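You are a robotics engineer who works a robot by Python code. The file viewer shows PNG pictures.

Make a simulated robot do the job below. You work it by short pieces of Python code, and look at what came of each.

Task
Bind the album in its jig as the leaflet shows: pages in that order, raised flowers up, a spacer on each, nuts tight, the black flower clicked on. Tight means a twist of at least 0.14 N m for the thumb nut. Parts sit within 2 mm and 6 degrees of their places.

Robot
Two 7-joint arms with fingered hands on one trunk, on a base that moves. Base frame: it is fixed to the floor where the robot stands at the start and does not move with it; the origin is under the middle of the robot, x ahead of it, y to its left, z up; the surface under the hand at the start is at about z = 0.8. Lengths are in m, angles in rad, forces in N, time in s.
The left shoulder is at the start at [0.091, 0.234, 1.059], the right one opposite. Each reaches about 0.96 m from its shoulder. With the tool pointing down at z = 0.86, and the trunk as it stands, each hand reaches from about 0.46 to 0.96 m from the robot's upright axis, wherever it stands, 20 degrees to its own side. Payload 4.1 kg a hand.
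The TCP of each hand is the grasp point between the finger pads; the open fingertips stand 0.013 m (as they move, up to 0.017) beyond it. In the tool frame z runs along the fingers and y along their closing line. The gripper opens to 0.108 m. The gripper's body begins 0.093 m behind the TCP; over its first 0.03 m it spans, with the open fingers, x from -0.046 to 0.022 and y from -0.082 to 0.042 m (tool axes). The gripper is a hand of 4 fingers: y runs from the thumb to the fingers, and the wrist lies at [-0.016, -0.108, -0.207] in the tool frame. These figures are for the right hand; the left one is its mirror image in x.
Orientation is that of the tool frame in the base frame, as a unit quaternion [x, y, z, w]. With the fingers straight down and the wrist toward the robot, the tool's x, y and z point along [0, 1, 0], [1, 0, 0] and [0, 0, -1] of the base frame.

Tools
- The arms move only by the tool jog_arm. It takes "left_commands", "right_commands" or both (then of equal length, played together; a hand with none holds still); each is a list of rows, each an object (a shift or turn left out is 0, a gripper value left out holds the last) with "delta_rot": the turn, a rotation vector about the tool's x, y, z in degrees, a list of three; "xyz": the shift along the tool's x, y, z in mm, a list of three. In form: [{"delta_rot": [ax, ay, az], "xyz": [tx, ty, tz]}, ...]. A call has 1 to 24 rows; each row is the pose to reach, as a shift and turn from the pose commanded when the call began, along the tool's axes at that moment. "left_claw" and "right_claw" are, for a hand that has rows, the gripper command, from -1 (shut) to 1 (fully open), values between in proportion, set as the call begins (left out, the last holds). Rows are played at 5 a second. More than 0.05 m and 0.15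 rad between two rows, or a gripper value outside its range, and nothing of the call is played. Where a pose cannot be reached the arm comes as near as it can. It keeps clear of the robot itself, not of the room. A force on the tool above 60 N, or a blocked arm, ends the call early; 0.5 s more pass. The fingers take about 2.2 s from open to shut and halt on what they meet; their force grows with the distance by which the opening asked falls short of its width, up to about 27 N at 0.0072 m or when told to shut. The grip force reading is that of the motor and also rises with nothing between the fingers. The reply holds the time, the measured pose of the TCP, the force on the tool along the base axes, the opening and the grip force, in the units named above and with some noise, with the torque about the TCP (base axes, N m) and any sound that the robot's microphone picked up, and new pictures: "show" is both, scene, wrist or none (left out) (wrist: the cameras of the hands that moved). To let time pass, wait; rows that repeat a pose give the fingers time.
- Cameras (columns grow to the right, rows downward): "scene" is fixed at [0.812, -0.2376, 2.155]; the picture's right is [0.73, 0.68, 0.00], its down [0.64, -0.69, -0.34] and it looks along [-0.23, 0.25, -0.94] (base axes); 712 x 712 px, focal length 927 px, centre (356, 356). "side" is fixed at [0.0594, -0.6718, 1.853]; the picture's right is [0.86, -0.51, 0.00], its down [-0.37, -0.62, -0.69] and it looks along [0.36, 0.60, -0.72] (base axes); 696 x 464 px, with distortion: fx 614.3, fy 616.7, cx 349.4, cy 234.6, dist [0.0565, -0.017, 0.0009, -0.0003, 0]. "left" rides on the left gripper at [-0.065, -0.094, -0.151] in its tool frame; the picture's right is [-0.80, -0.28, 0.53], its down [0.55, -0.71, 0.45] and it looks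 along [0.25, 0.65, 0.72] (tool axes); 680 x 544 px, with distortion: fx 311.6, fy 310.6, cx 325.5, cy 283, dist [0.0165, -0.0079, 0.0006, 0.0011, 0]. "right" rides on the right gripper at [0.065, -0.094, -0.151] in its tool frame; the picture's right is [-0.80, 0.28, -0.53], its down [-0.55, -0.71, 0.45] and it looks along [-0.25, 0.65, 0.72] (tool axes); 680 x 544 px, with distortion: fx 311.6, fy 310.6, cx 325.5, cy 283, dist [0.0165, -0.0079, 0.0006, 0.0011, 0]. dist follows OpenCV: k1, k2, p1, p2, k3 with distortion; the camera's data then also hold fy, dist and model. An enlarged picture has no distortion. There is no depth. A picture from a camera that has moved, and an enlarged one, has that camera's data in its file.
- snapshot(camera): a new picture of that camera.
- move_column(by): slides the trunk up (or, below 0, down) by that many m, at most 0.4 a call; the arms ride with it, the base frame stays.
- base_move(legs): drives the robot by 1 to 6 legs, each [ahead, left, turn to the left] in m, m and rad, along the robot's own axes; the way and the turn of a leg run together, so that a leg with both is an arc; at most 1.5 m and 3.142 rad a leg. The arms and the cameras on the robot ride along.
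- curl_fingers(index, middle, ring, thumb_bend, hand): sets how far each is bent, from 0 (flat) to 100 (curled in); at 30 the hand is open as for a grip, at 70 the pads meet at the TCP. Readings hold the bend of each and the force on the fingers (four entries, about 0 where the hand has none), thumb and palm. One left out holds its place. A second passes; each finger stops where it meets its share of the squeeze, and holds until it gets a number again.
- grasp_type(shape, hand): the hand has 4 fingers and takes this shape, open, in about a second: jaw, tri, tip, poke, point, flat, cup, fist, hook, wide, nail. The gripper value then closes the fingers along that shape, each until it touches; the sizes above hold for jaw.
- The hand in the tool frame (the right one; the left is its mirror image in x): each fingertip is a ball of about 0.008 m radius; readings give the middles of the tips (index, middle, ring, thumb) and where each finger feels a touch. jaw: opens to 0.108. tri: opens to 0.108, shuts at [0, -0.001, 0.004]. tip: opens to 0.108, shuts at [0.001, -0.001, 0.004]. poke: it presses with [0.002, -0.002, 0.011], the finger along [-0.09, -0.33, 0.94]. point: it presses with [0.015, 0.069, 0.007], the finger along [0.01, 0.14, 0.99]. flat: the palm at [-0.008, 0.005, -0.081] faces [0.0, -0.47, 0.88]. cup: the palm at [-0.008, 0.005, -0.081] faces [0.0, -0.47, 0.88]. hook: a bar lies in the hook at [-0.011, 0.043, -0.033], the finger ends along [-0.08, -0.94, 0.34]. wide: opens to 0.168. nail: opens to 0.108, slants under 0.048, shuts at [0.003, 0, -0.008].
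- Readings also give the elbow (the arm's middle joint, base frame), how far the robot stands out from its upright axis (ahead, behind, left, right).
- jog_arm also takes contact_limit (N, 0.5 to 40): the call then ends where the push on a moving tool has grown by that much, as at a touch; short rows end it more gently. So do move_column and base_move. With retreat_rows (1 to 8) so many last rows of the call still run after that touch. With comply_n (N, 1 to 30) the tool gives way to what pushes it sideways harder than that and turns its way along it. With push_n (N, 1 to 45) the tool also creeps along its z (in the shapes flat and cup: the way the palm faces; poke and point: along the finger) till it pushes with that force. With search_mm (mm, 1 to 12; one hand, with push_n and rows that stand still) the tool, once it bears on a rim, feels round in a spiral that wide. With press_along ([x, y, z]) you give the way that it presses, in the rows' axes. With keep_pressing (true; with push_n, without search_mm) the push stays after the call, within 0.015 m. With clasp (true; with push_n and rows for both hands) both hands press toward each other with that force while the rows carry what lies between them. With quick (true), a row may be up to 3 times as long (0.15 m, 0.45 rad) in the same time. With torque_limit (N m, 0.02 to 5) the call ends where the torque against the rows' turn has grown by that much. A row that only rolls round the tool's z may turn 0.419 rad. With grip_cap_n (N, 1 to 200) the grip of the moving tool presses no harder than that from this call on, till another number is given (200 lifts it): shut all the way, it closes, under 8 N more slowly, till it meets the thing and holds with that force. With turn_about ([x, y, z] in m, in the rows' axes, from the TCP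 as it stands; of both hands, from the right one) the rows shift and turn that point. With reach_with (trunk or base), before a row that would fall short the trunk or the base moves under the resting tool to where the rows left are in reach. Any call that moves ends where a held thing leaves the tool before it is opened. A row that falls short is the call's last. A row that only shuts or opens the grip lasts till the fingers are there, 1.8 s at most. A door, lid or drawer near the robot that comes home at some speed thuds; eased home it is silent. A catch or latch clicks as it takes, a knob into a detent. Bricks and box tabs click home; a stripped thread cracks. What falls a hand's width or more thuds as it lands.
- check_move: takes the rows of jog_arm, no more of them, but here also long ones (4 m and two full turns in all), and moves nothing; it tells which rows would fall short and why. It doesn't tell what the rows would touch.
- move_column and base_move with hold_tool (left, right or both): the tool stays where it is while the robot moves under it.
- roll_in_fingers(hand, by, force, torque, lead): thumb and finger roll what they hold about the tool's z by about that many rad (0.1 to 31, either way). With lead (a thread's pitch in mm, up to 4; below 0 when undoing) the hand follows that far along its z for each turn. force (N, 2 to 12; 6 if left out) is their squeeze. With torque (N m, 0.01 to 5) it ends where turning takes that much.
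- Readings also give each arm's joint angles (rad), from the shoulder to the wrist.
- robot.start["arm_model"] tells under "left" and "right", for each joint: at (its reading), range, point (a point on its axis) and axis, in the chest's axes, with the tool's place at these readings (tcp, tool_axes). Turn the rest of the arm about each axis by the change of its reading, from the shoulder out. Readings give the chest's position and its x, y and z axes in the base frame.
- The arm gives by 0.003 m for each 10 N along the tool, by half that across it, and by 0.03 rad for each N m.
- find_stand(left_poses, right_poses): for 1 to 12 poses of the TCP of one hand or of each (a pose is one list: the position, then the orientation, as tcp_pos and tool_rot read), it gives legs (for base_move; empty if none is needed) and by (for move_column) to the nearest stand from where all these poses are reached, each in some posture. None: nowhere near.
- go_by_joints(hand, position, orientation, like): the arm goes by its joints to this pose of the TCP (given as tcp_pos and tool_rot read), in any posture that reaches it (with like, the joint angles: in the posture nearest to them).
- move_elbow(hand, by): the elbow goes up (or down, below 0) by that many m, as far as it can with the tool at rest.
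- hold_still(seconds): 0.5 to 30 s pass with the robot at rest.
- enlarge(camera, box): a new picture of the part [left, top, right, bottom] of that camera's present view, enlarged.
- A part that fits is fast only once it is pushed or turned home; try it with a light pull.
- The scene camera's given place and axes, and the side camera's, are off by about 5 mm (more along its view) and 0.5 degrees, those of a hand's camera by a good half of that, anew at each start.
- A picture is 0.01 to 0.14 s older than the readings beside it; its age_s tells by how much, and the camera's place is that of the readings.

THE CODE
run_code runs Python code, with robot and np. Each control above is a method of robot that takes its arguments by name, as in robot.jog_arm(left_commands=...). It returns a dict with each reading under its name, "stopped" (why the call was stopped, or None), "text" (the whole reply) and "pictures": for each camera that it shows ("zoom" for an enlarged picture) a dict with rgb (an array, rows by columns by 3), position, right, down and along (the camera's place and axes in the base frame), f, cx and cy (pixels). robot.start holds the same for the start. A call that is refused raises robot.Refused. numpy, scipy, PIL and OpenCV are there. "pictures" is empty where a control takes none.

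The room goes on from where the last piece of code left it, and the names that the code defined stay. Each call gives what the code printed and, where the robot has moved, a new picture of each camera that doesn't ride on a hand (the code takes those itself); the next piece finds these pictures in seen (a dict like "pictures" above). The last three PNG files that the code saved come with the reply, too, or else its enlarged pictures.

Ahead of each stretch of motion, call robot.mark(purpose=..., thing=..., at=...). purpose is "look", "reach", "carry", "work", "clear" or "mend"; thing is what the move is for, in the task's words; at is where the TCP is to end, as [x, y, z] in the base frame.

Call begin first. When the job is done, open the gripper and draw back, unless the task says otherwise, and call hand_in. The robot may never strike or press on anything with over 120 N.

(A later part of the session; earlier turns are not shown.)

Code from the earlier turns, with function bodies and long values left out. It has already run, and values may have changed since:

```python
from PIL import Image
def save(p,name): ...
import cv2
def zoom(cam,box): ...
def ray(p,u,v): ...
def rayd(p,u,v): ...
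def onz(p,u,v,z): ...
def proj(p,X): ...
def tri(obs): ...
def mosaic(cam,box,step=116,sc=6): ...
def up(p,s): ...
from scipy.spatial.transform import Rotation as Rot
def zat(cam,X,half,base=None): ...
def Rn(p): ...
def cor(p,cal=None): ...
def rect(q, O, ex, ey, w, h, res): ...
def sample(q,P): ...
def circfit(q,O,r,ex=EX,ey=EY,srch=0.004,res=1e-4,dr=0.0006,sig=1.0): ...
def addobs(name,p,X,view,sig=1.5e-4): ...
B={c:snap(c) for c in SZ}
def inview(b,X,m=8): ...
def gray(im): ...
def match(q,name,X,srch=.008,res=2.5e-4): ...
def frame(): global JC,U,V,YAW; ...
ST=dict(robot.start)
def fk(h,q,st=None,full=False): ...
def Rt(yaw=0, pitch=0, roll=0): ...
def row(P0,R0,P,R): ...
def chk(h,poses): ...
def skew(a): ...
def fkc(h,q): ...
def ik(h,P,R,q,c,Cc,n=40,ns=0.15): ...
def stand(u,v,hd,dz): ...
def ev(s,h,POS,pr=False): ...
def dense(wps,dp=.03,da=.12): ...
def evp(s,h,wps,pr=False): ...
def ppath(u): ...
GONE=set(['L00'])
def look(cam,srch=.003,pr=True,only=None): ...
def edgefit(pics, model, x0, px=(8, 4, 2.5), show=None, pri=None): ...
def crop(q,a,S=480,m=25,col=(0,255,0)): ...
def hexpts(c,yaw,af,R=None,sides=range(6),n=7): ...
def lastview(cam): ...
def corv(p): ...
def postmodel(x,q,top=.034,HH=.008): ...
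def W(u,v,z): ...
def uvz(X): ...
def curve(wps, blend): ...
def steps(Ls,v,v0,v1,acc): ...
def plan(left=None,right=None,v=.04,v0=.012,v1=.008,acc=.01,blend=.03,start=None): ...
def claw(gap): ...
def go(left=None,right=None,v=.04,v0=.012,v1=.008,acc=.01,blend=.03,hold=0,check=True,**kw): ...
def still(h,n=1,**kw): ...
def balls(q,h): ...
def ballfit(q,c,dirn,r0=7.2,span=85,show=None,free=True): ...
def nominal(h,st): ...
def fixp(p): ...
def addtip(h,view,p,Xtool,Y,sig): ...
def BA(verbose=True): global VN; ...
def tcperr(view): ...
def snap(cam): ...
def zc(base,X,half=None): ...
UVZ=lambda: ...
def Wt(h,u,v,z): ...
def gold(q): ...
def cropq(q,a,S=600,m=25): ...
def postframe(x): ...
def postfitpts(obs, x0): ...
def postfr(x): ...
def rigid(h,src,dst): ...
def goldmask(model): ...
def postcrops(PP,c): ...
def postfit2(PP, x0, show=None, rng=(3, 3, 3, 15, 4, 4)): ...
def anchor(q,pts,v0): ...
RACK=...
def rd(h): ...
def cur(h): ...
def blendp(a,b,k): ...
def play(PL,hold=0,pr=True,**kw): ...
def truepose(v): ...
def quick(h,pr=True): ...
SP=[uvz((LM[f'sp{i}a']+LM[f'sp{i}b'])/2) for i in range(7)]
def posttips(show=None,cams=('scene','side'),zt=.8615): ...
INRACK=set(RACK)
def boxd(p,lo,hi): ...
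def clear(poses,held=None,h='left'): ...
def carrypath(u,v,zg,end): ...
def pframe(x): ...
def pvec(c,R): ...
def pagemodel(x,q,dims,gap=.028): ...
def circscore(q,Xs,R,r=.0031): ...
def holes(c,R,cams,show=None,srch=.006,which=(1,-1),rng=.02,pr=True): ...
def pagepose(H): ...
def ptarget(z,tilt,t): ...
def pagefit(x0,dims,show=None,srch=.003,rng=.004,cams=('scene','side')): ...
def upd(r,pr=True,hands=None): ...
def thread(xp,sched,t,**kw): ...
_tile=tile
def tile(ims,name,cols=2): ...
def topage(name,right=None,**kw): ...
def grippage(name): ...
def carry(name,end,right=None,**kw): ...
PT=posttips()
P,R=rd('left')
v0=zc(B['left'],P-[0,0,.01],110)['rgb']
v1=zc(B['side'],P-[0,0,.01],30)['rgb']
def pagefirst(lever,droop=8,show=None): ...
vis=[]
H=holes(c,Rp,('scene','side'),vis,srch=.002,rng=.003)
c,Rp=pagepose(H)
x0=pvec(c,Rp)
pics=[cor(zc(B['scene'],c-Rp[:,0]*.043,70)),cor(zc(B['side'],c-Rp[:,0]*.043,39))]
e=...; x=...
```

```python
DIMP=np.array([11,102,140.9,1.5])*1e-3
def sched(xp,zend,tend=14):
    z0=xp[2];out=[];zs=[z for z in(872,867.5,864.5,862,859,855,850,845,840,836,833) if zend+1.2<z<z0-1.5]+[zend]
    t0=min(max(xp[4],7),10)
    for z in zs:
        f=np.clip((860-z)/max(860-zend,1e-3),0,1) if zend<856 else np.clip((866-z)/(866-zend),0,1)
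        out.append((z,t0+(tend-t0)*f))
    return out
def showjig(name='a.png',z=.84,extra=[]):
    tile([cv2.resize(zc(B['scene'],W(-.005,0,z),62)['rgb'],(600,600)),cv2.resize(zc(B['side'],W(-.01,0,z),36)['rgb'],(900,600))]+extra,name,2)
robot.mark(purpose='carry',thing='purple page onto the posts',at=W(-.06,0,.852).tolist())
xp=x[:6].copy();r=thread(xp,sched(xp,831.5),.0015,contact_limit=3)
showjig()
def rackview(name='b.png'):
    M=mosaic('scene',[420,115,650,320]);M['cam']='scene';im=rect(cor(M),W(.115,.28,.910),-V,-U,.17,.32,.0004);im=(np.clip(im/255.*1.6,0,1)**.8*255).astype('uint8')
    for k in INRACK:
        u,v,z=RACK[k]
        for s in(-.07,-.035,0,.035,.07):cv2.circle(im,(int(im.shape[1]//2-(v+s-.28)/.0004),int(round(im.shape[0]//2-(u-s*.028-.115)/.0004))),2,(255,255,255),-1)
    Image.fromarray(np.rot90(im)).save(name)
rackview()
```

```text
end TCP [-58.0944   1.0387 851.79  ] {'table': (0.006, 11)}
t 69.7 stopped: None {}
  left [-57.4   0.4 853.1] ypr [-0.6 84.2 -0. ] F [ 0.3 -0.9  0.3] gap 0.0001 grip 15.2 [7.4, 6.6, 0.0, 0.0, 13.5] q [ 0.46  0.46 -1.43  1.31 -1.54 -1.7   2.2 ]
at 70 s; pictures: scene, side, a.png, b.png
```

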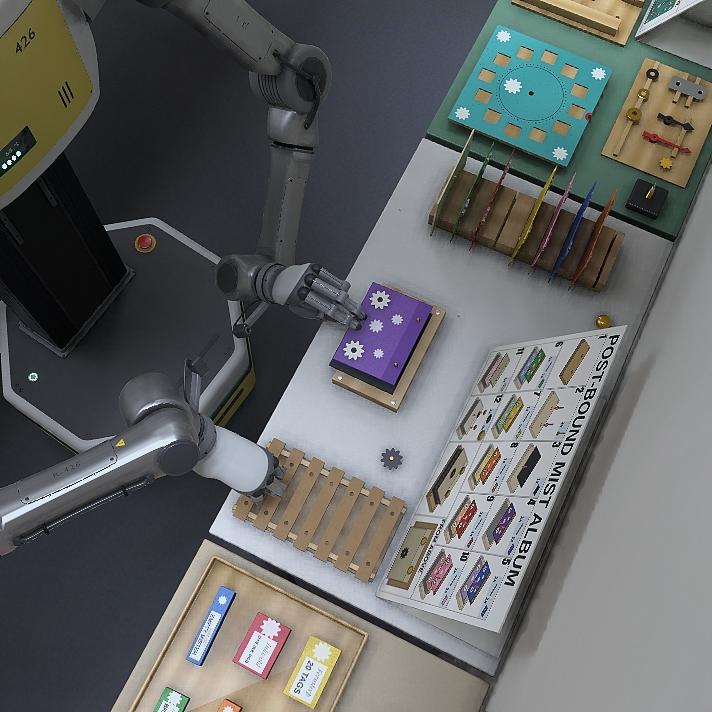

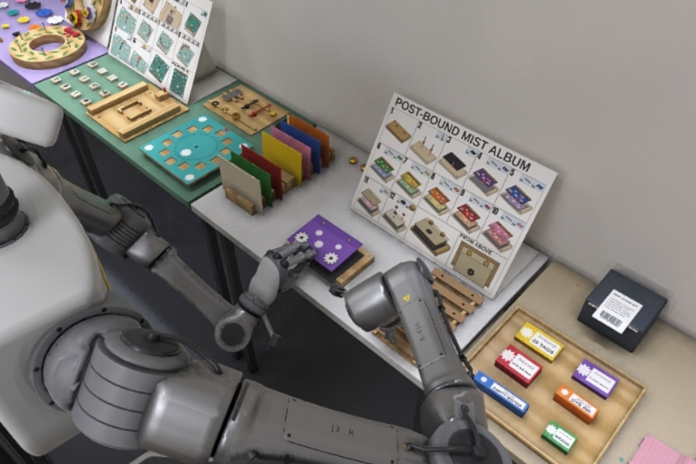

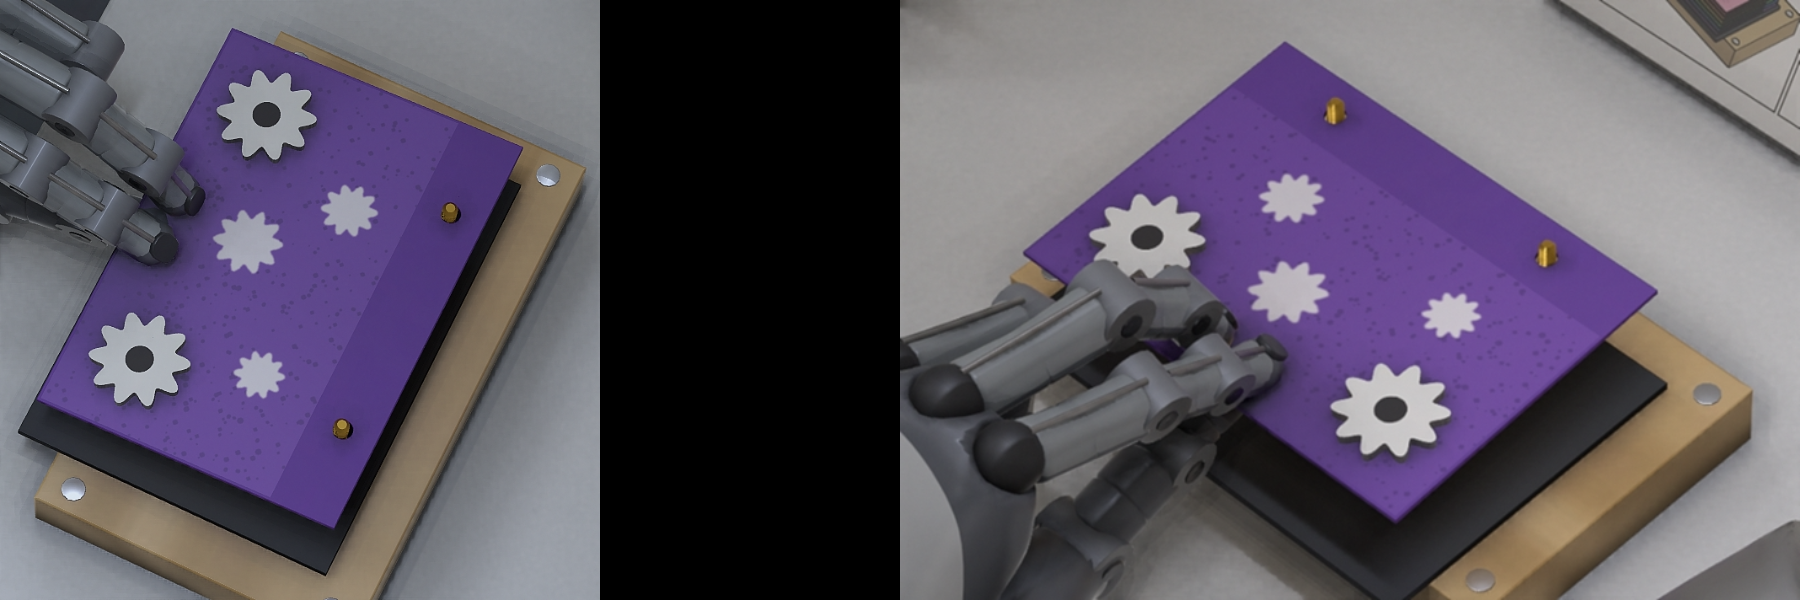

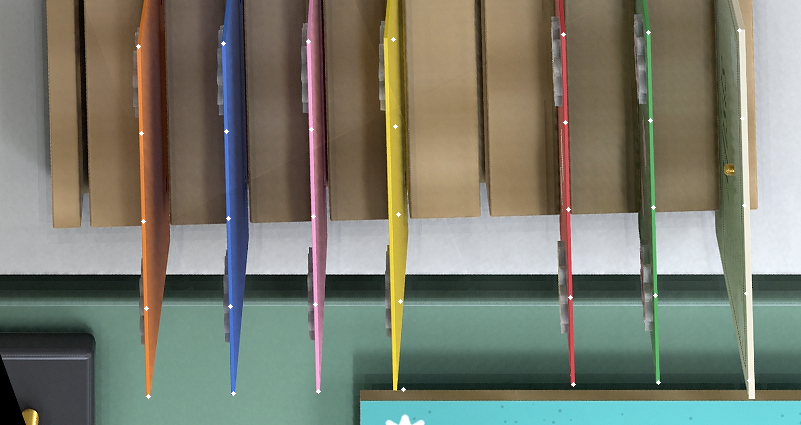

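```python
robot.mark(purpose='clear',thing='purple page',at=W(-.085,0,.854).tolist())
still('left',1,left_claw=claw(.007));print(ST['left_fingertips'])
showjig()
```

```text
t 70.9 stopped: None {'left_mean force': [0.05, -0.06, 0.11]}
  left [-57.2   0.5 852.8] ypr [-0.5 84.1 -0.1] F [ 0.4 -0.  -1. ] gap 0.0089 grip 0.1 [0.0, 0.1, 0.1, 0.0, 0.0] q [ 0.46  0.46 -1.43  1.31 -1.54 -1.69  2.2 ]
[[-0.009, 0.009, 0.0039], [0.0091, 0.0091, 0.0039], [0.0278, -0.0052, -0.0712], [-0.0005, -0.014, 0.0021]]
at 71 s; pictures: scene, side, a.png
```

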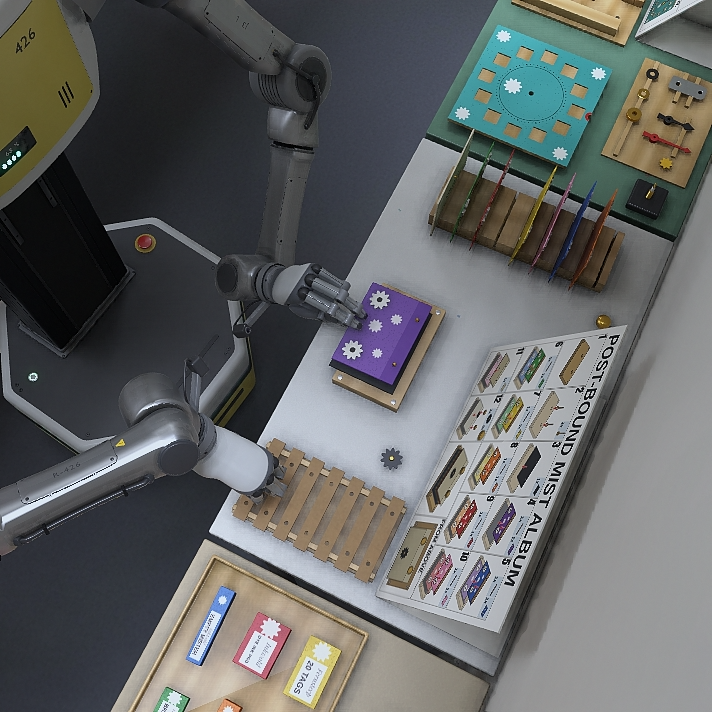

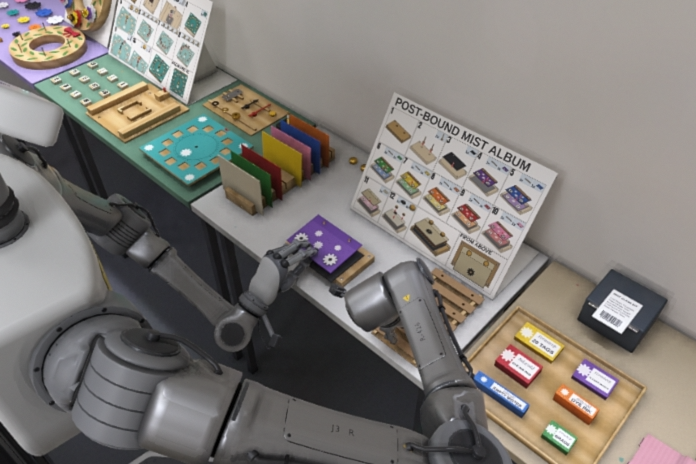

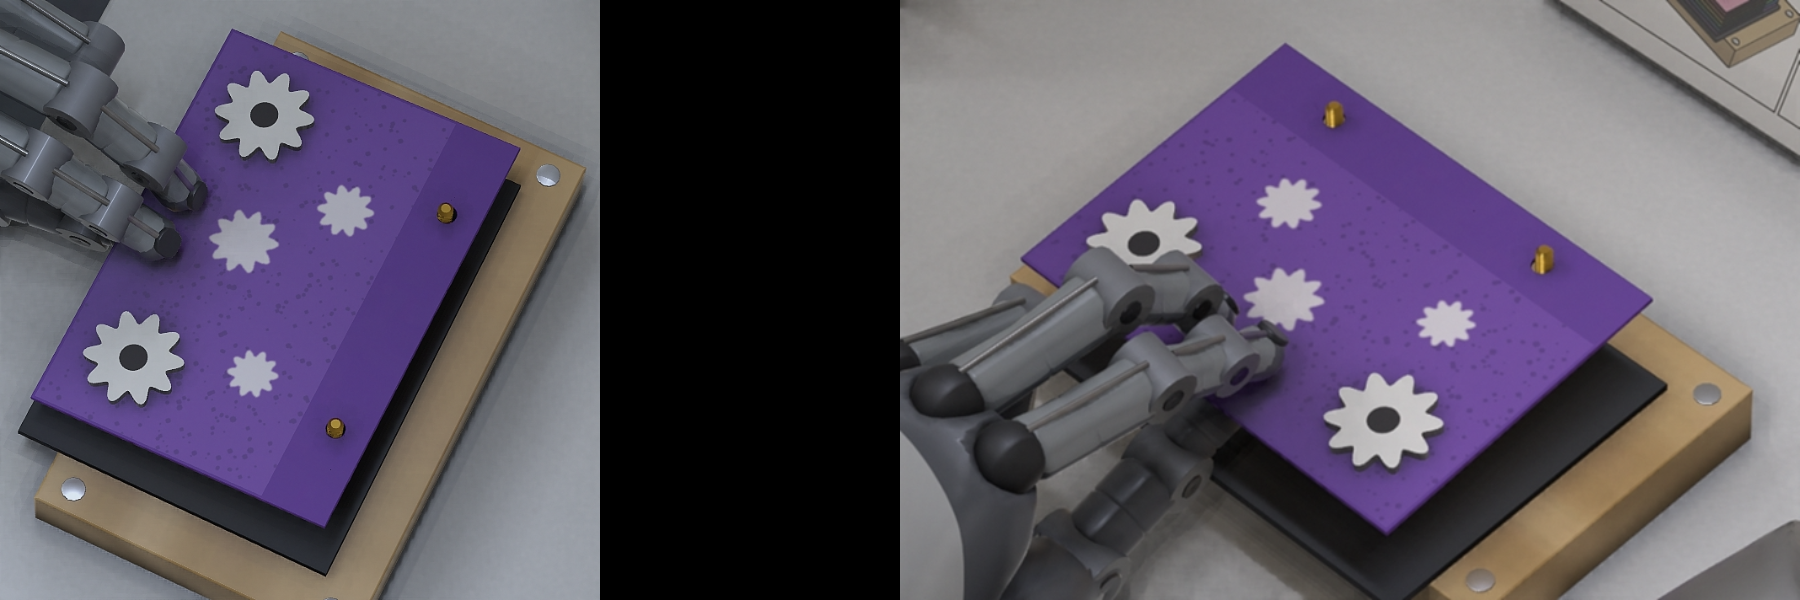

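```python
B['left']=snap('left')
def postzoom(z=.856,cams=('scene','side','left')):
    out=[]
    for v0 in(.04,-.04):
        for c in cams:
            X=W(.025,v0,z);q=cor(zc(B[c],X));out.append(cropq(q,proj(q,np.array([X+[0,0,.01],X-[0,0,.012],X+.008*U,X-.008*U,X+.008*V,X-.008*V])),S=560,m=5))
    return out
QQ=postzoom();tile([(255*(q['rgb']/255.)**.7).astype('uint8') for q in QQ],'a.png',3)
x0=np.array([23.5,0,856,0,-4,0.]);c,Rp=pframe(x0)
pics=[cor(zc(B['scene'],c-Rp[:,0]*.04,66)),cor(zc(B['side'],c-Rp[:,0]*.04,39))];vis=[]
xs,e=edgefit(pics,lambda x,q:tuple(a[40:] for a in pagemodel(x,q,DIMP)),x0,px=(14,10,6,3,2),show=vis);print(xs,e);tile(vis,'b.png')
```

```text
[ 25.0818   0.7558 856.4202  -0.6014  -5.5564   0.1273] 0.12221210893682459
at 71 s; pictures: a.png, b.png
```

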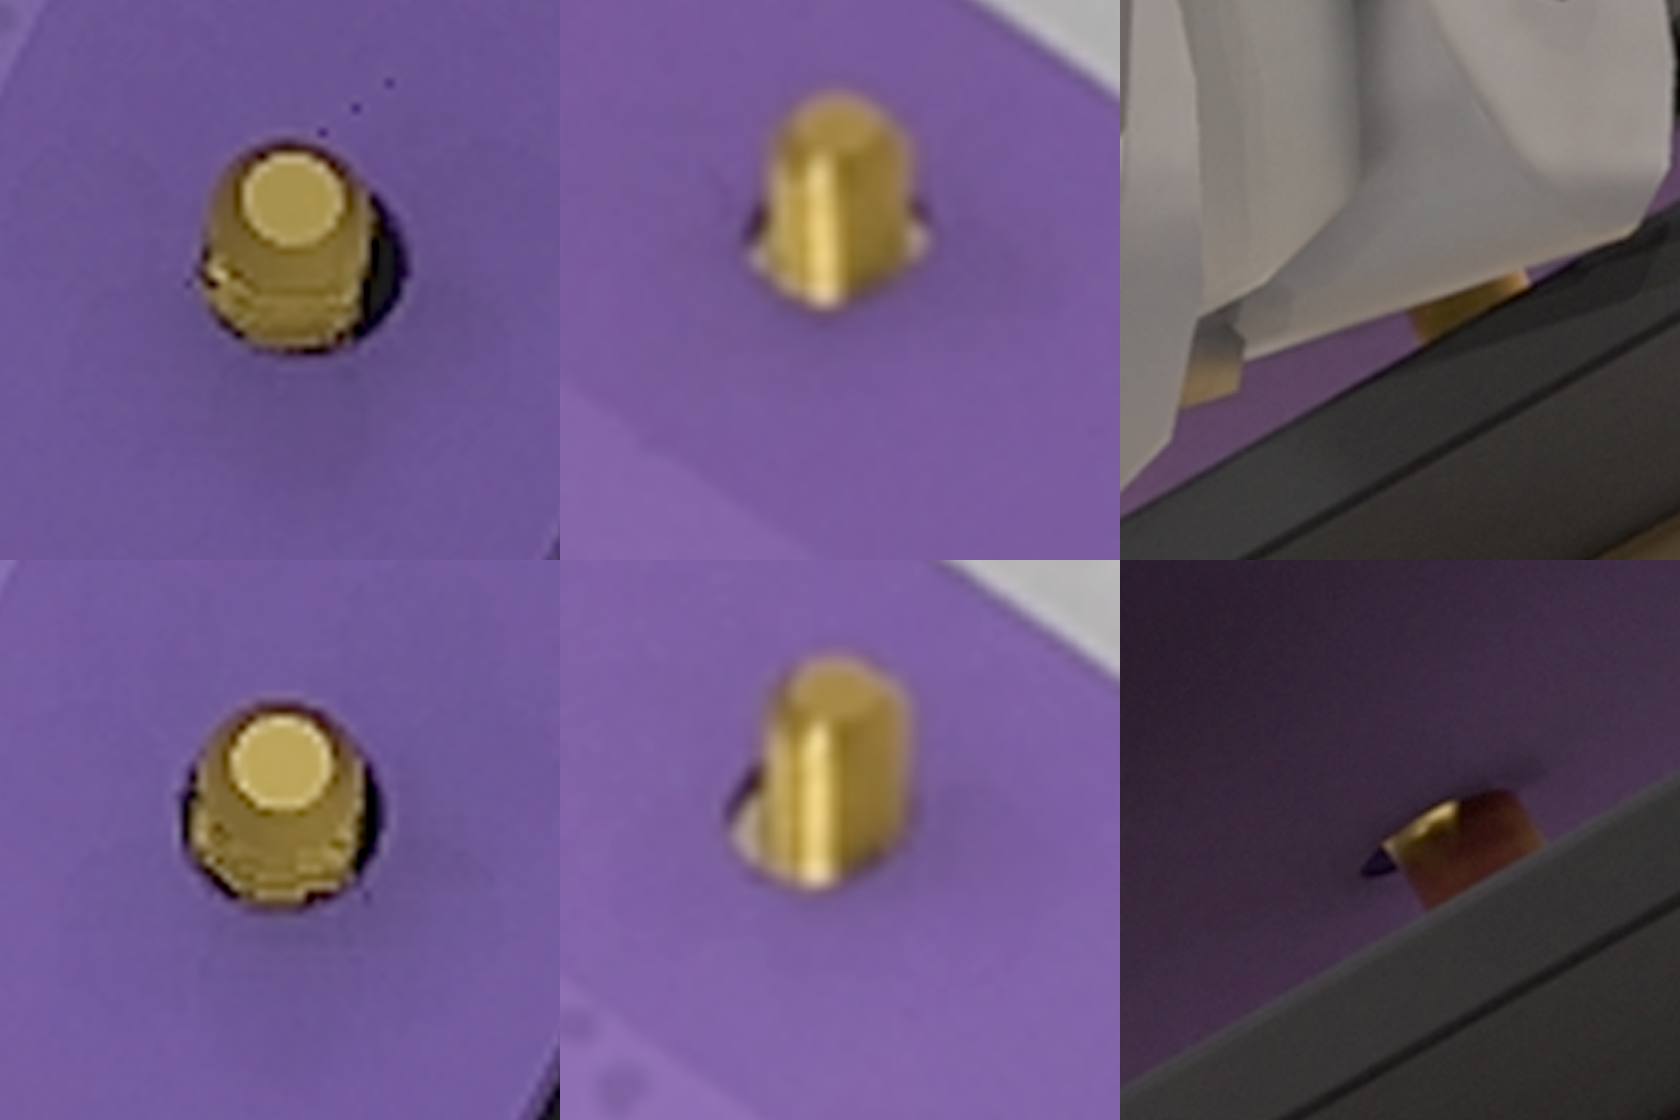

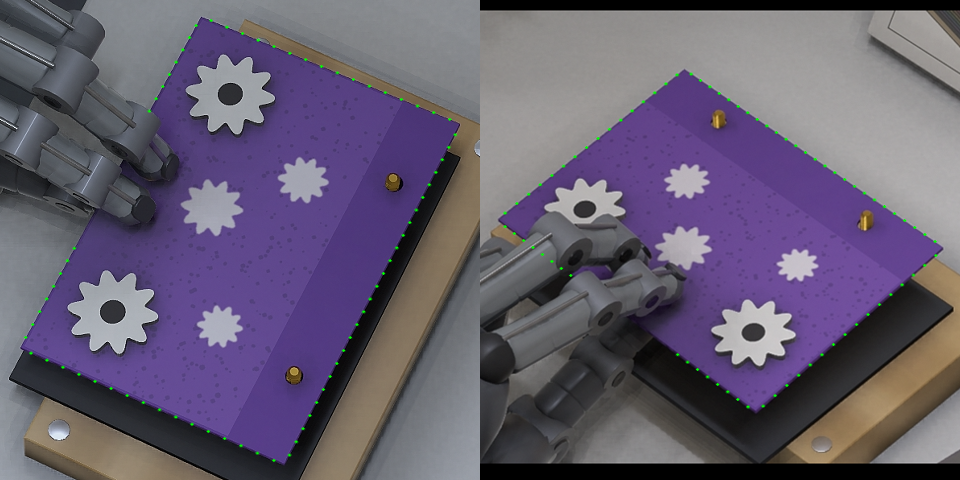

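```python
def outline(x0,dims=None,show=None,px=(12,8,5,3,2)):
    dims=DIMP if dims is None else dims
    c,Rp=pframe(x0);pics=[cor(zc(B['scene'],c-Rp[:,0]*.04,66)),cor(zc(B['side'],c-Rp[:,0]*.04,39))]
    xs,e=edgefit(pics,lambda x,q:tuple(a[40:] for a in pagemodel(x,q,dims)),x0,px=px,show=show);print('  outline',np.round(xs,2),round(e,2));return xs
def tipscene(show=None):
    # post tips from the scene camera, at their known height
    out={}
    for nm,v0 in(('L',.04),('R',-.04)):
        X=W(.025,v0,.8625);q=cor(zc(B['scene'],X));Y,r,e,v=circfit(q,X,.00148,srch=.003,dr=.0003,res=5e-5,sig=2.);out[nm]=uvz(Y)
        if show is not None:show.append(v)
        print('  tip',nm,np.round(out[nm]*1e3,2),round(r*2e3,2),round(e*1e3,2),end='')
    print();return out
tipscene()
robot.mark(purpose='mend',thing='purple page caught on the posts',at=W(-.058,-.001,.853).tolist())
still('left',1,left_claw=-1,grip_cap_n=15)
xs=outline(xs);tp=tipscene()
showjig()
```

```text
tip L [ 24.98  39.97 862.5 ] 3.0 0.02  tip R [ 24.75 -39.96 862.5 ] 2.99 0.01
t 71.8 stopped: None {'left_mean force': [-0.26, -0.08, -0.39]}
  left [-57.3   0.5 852.8] ypr [-0.5 84.1 -0.1] F [-0.1  0.2 -0.9] gap 0.0001 grip 15.0 [2.5, 1.9, 0.0, 0.0, 4.6] q [ 0.46  0.46 -1.43  1.31 -1.54 -1.69  2.2 ]
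  outline [ 27.27  -3.41 845.55   0.19   5.63   0.17] 0.26
  tip L [ 25.07  40.16 862.5 ] 2.96 0.01  tip R [ 25.51 -39.99 862.5 ] 3.0 0.02
at 72 s; pictures: scene, side, a.png
```

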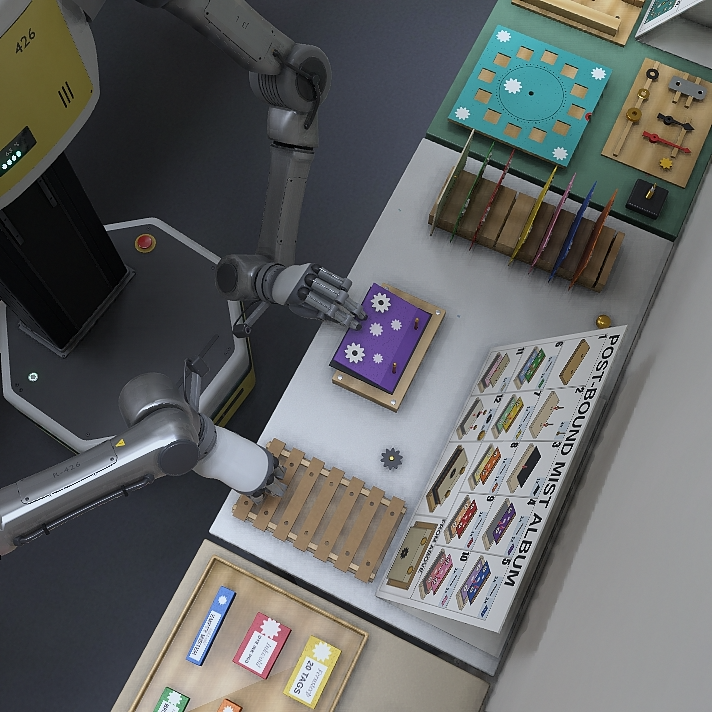

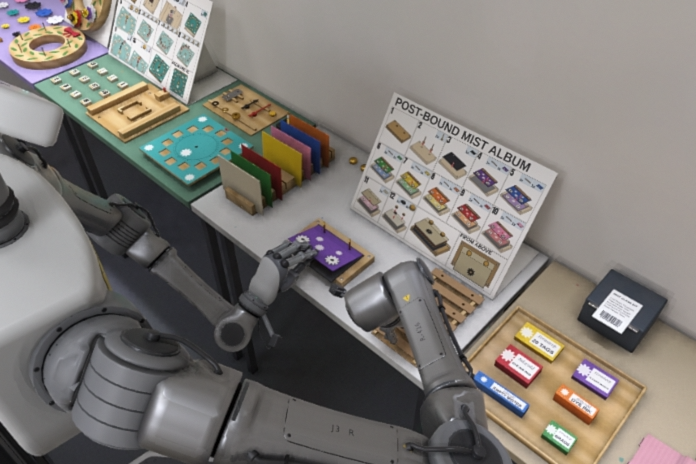

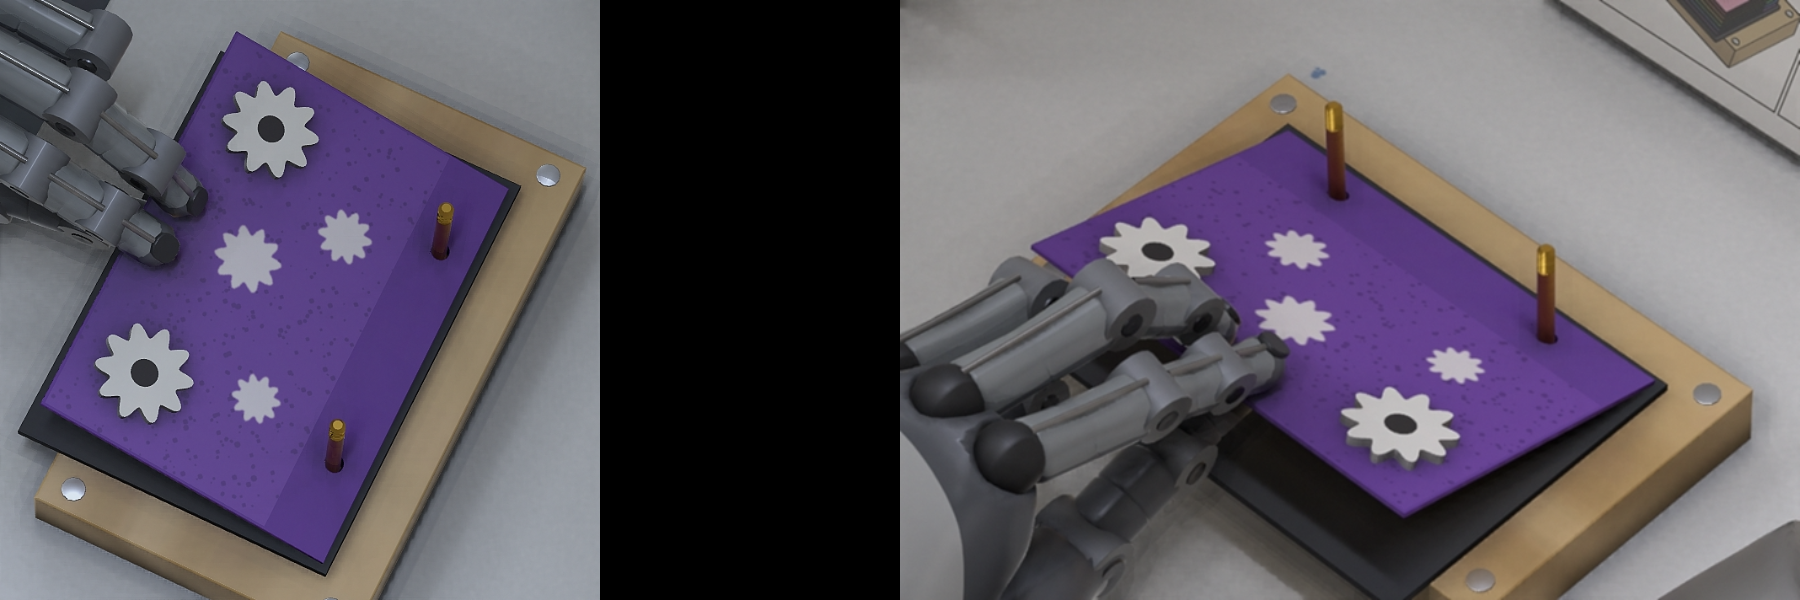

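```python
RACK['yellow']=(.1159+.0033,.2806,.9093)
DU=dict(beige=.003,yellow=-.0043)
def topage(name,right=None,back=.026,**kw):
    u,v,z=RACK[name];P,R=cur('left');du=DU.get(name,-.003)
    wp=[(P-back*U+[0,0,.002],R),(P-(back-.002)*U+[0,0,.055],R@Rot.from_euler('x',8,degrees=True).as_matrix()),(W(.015,.07,.985),Rt(0,42))]
    wp+=[(W(u-.015 if u>.04 else u+.005,v-.05,z+.075),Rt(1.6,5)),(W(u+du,v,z+.035),Rt(1.6)),(W(u+du,v,z+.012),Rt(1.6))]
    robot.mark(purpose='clear',thing='page on the posts',at=wp[0][0].tolist())
    go(left=wp[:1],v=.008,v0=.005,v1=.008,pr=False)
    print('  clear',clear(plan(left=wp[1:],v=.008,v0=.008)['left'][:-3]))
    robot.mark(purpose='reach',thing=name+(' page' if name!='beige' else ' front cover'),at=W(u,v,z-.005).tolist())
    return go(left=wp[1:],right=right,v=.04,v1=.008,left_claw=claw(.0105),**kw)
def grippage(name):
    u,v,z=RACK[name];du=DU.get(name,-.003)
    robot.mark(purpose='reach',thing=name+(' page' if name!='beige' else ' front cover'),at=W(u,v,z-.005).tolist())
    r=go(left=[(W(u+du,v,z-.0045),Rt(1.6))],v=.006,v0=.005,v1=.004,contact_limit=4)
    assert not r['stopped']
    r=still('left',1,left_claw=-1,grip_cap_n=15);print(ST['left_fingertips'],ST.get('left_touch'))
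    assert ST['left_finger forces'][4]>3
robot.mark(purpose='clear',thing='purple page',at=W(-.085,0,.854).tolist())
still('left',1,left_claw=claw(.007))
topage('blue')
xs=outline(np.array([25,0,823.9,0,0,0.]));tipscene()
showjig(z=.825)
```

```text
t 73.0 stopped: None {'left_mean force': [0.21, -0.15, -0.02]}
  left [-57.3   0.5 852.8] ypr [-0.5 84.1  0. ] F [-1.   0.5  0.1] gap 0.0056 grip 0.0 [0.1, 0.0, 0.0, 0.1, 0.0] q [ 0.46  0.46 -1.43  1.31 -1.54 -1.69  2.2 ]
  clear {'blue': (0.015, 63), 'pink': (0.024, 63), 'table': (0.025, 0)}
t 78.6 stopped: None {}
  left [180.  282.6 921.8] ypr [ 1.9 -0.1  0.1] F [-0.2  0.3  0.4] gap 0.0104 grip 0.1 [0.1, 0.0, 0.0, 0.1, 0.1] q [ 0.87  1.07 -1.    1.52  0.81 -0.99  0.96]
  outline [ 27.98   2.76 822.41  -0.02  -0.19   1.15] 0.25
  tip L [ 25.04  40.19 862.5 ] 2.97 0.02  tip R [ 25.27 -39.95 862.5 ] 2.98 0.01
at 79 s; pictures: scene, side, a.png
```

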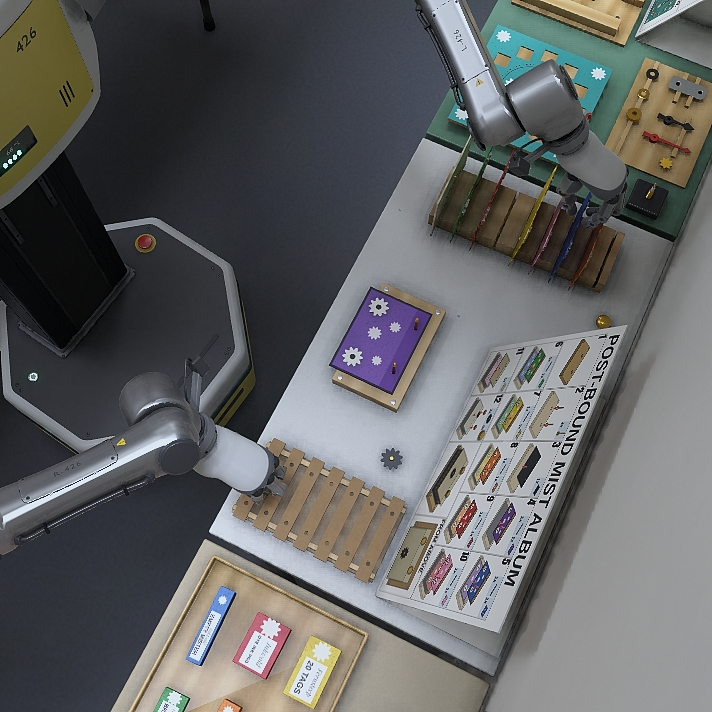

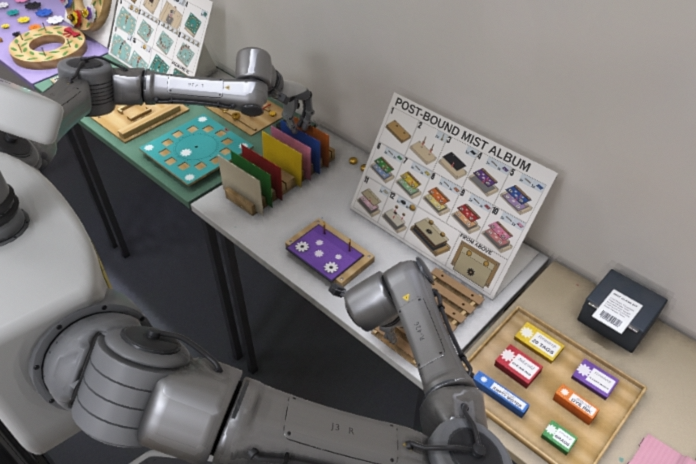

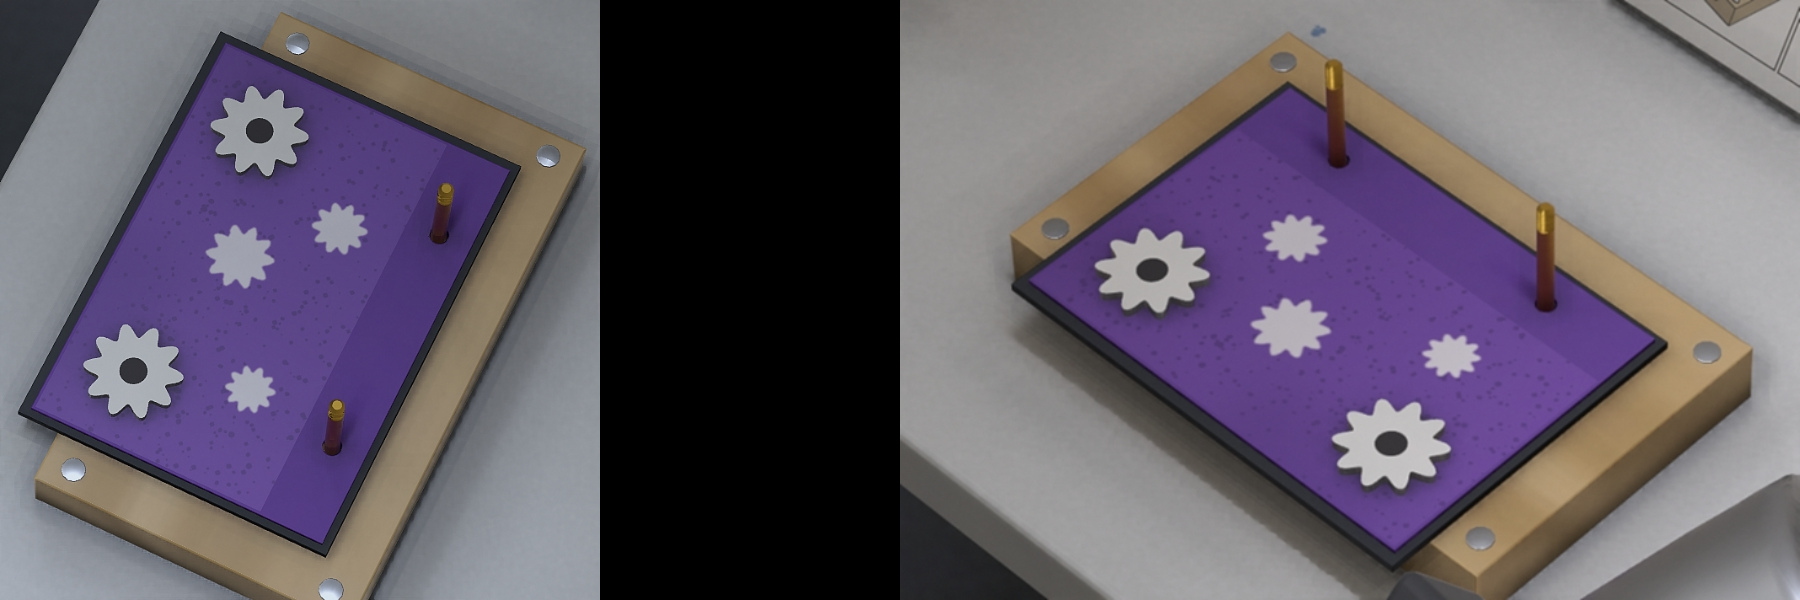

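```python
def gripspacer(i,cap=8,zc_=-.0003):
    GONE.update({f'sp{i}a',f'sp{i}b'})
    u,v,z=SP[i];ft=np.array(ST['right_fingertips']);fy=ft[:2,1].mean();fz=ft[:2,2].mean()
    u1=u+.010+.0068-fy
    robot.mark(purpose='reach',thing=f'spacer {i+1}',at=W(u1-.003,v,z+zc_+fz).tolist())
    zs=uvz(cur('right')[0])[2];zt=z+.0042+fz
    wp=[(W(u1,v,zz),Rt()) for zz in(zt+.016,zt+.008,zt+.003,zt) if zz<zs-.002]+[(W(u1-.002,v,z+.0018+fz),Rt()),(W(u1-.0032,v,z+zc_+fz),Rt())]
    r=play({'right':wp},contact_limit=4)
    assert not r['stopped']
    print('  before',ST['right_fingertips'],ST.get('right_touch'))
    v0=zc(snap('right'),W(u,v+.01,z),75)['rgb']
    r=still('right',1,right_claw=-1,grip_cap_n=cap);print('  after',ST['right_fingertips'],ST.get('right_touch'))
    return v0
quick('right')
v0=gripspacer(0)
B['right']=snap('right')
tile([v0,zc(B['right'],W(SP[0][0],SP[0][1]+.01,.815),75)['rgb'],zc(B['scene'],W(SP[0][0]+.02,SP[0][1],.815),60)['rgb']],'a.png',3)
```

```text
right11 ['s3', 's4', 'sp0a', 'sp1a', 'sp2a', 'sp3a', 'sp4a', 'sp5a', 'sp6a', 'sp6b']
  true-read [-0.9  -1.1   1.02]
  true-est [0.47 0.72 0.75]
t 80.6 stopped: None {}
  right [ -87.8 -274.   818.9] ypr [ 0.3  0.5 -0.1] F [-0.2 -0.2  1.3] gap 0.0251 grip 0.0 [0.0, 1.5, 0.0, 0.0, 0.0] q [ 0.82  0.96 -1.1   1.92 -2.57  1.11 -2.02]
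  before [[0.0084, 0.0195, 0.0035], [-0.0078, 0.0183, 0.0039], [-0.0266, -0.0086, -0.06], [-0.0018, -0.0202, 0.0039]] [None, [-0.0098, 0.0308, 0.0042], None, None]
t 82.2 stopped: None {'right_mean force': [0.0, -0.05, 0.41]}
  right [ -87.7 -275.6  818.7] ypr [ 0.   0.2 -0. ] F [-0.1  0.1  0.9] gap 0.0154 grip 7.8 [3.2, 4.4, 0.1, 0.0, 7.5] q [ 0.82  0.96 -1.1   1.92 -2.57  1.1  -2.02]
  after [[0.0088, 0.0151, 0.0038], [-0.0088, 0.015, 0.0055], [-0.0266, -0.0082, -0.0641], [0.0005, -0.0177, 0.0031]] [[0.0105, 0.0098, 0.0037], [-0.0095, 0.009, 0.0041], None, [-0.0007, -0.0109, 0.003]]
at 82 s; pictures: scene, side, a.png
```

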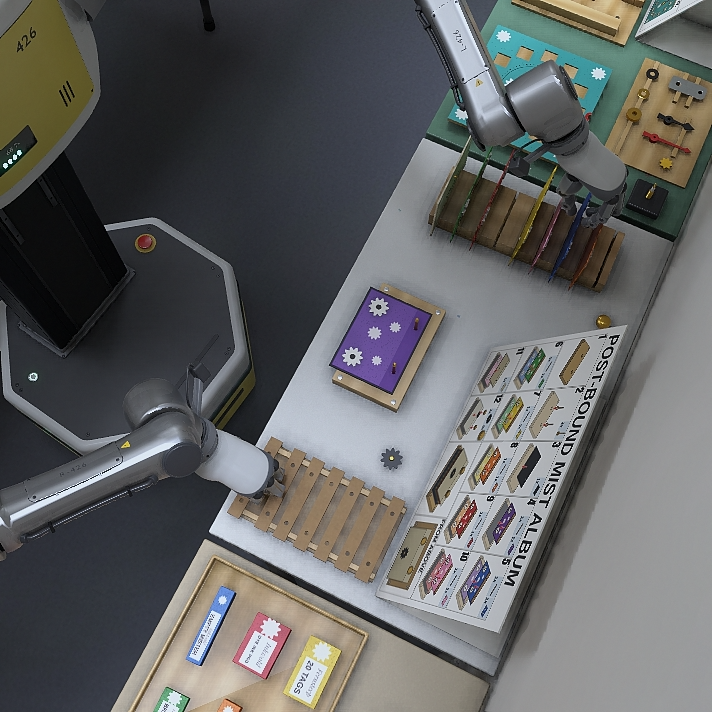

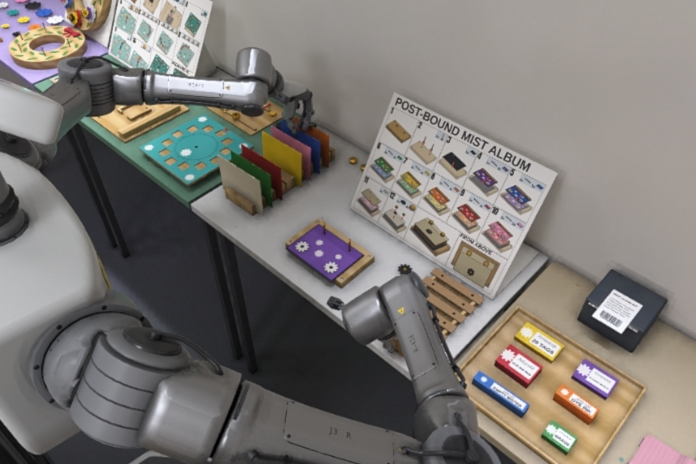

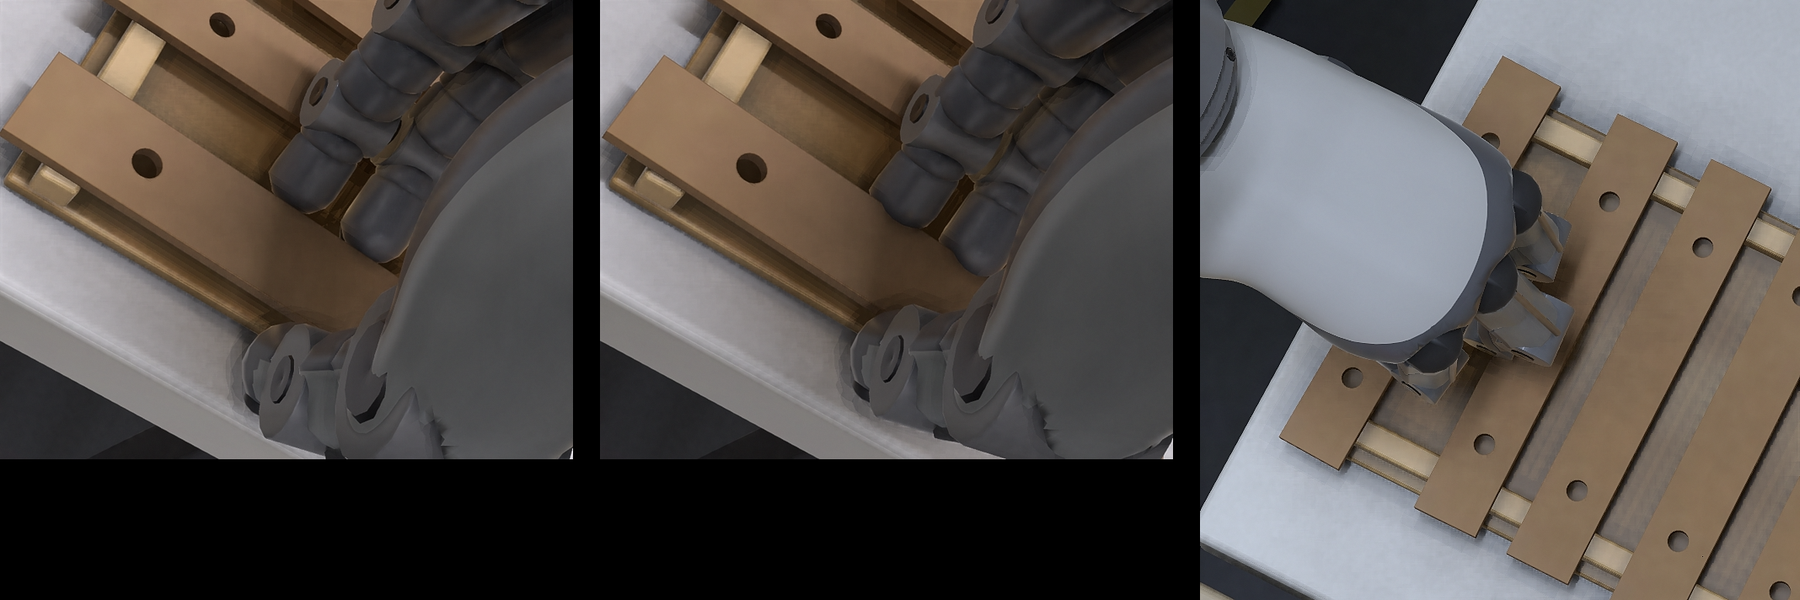

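```python
def carryspacer(i,left=None,zh=.8745,du=.001,dv=0,**kw):
    P,R=cur('right');p=uvz(P)
    wp=[(P+[0,0,.035],R),(W(min(p[0],.06)*.5+.005,-.17,.905),Rt()),(W(.025+du,-.02+dv,.90),Rt()),(W(.025+du,dv,zh),Rt())]
    robot.mark(purpose='carry',thing=f'spacer {i+1}',at=wp[-1][0].tolist())
    return go(right=wp,left=left,v=.036,v0=.006,v1=.005,blend=.025,**kw)
carryspacer(0);print(ST['right_fingertips'],ST.get('right_touch'))
quick('right')
tile([zc(B['right'],W(.025,0,.868),130)['rgb'],zc(B['side'],W(.025,0,.868),36)['rgb'],cv2.resize(zc(B['scene'],W(.025,0,.868),60)['rgb'],(600,600))],'a.png',2)
```

```text
t 85.5 stopped: None {}
  right [ 27.2   1.4 873.5] ypr [ 0.   0.2 -0. ] F [-0.5 -0.1  0.1] gap 0.0154 grip 8.4 [3.1, 4.1, 0.1, 0.0, 7.5] q [ 1.17  0.27 -1.11  1.37 -2.57  1.34 -2.  ]
[[0.0088, 0.0151, 0.0038], [-0.0089, 0.0136, 0.0037], [-0.0269, -0.0042, -0.0716], [0.0005, -0.0177, 0.0031]] [[0.0102, 0.0099, 0.0045], [-0.0089, 0.0086, 0.0036], None, [-0.0014, -0.0107, 0.0031]]
right12 ['s1', 's2', 'sp3a', 'sp4a', 'sp4b', 'sp5a', 'sp5b', 'sp6a']
  true-read [-0.21 -1.    1.03]
  true-est [ 0.51 -0.16  0.41]
at 86 s; pictures: scene, side, a.png
```

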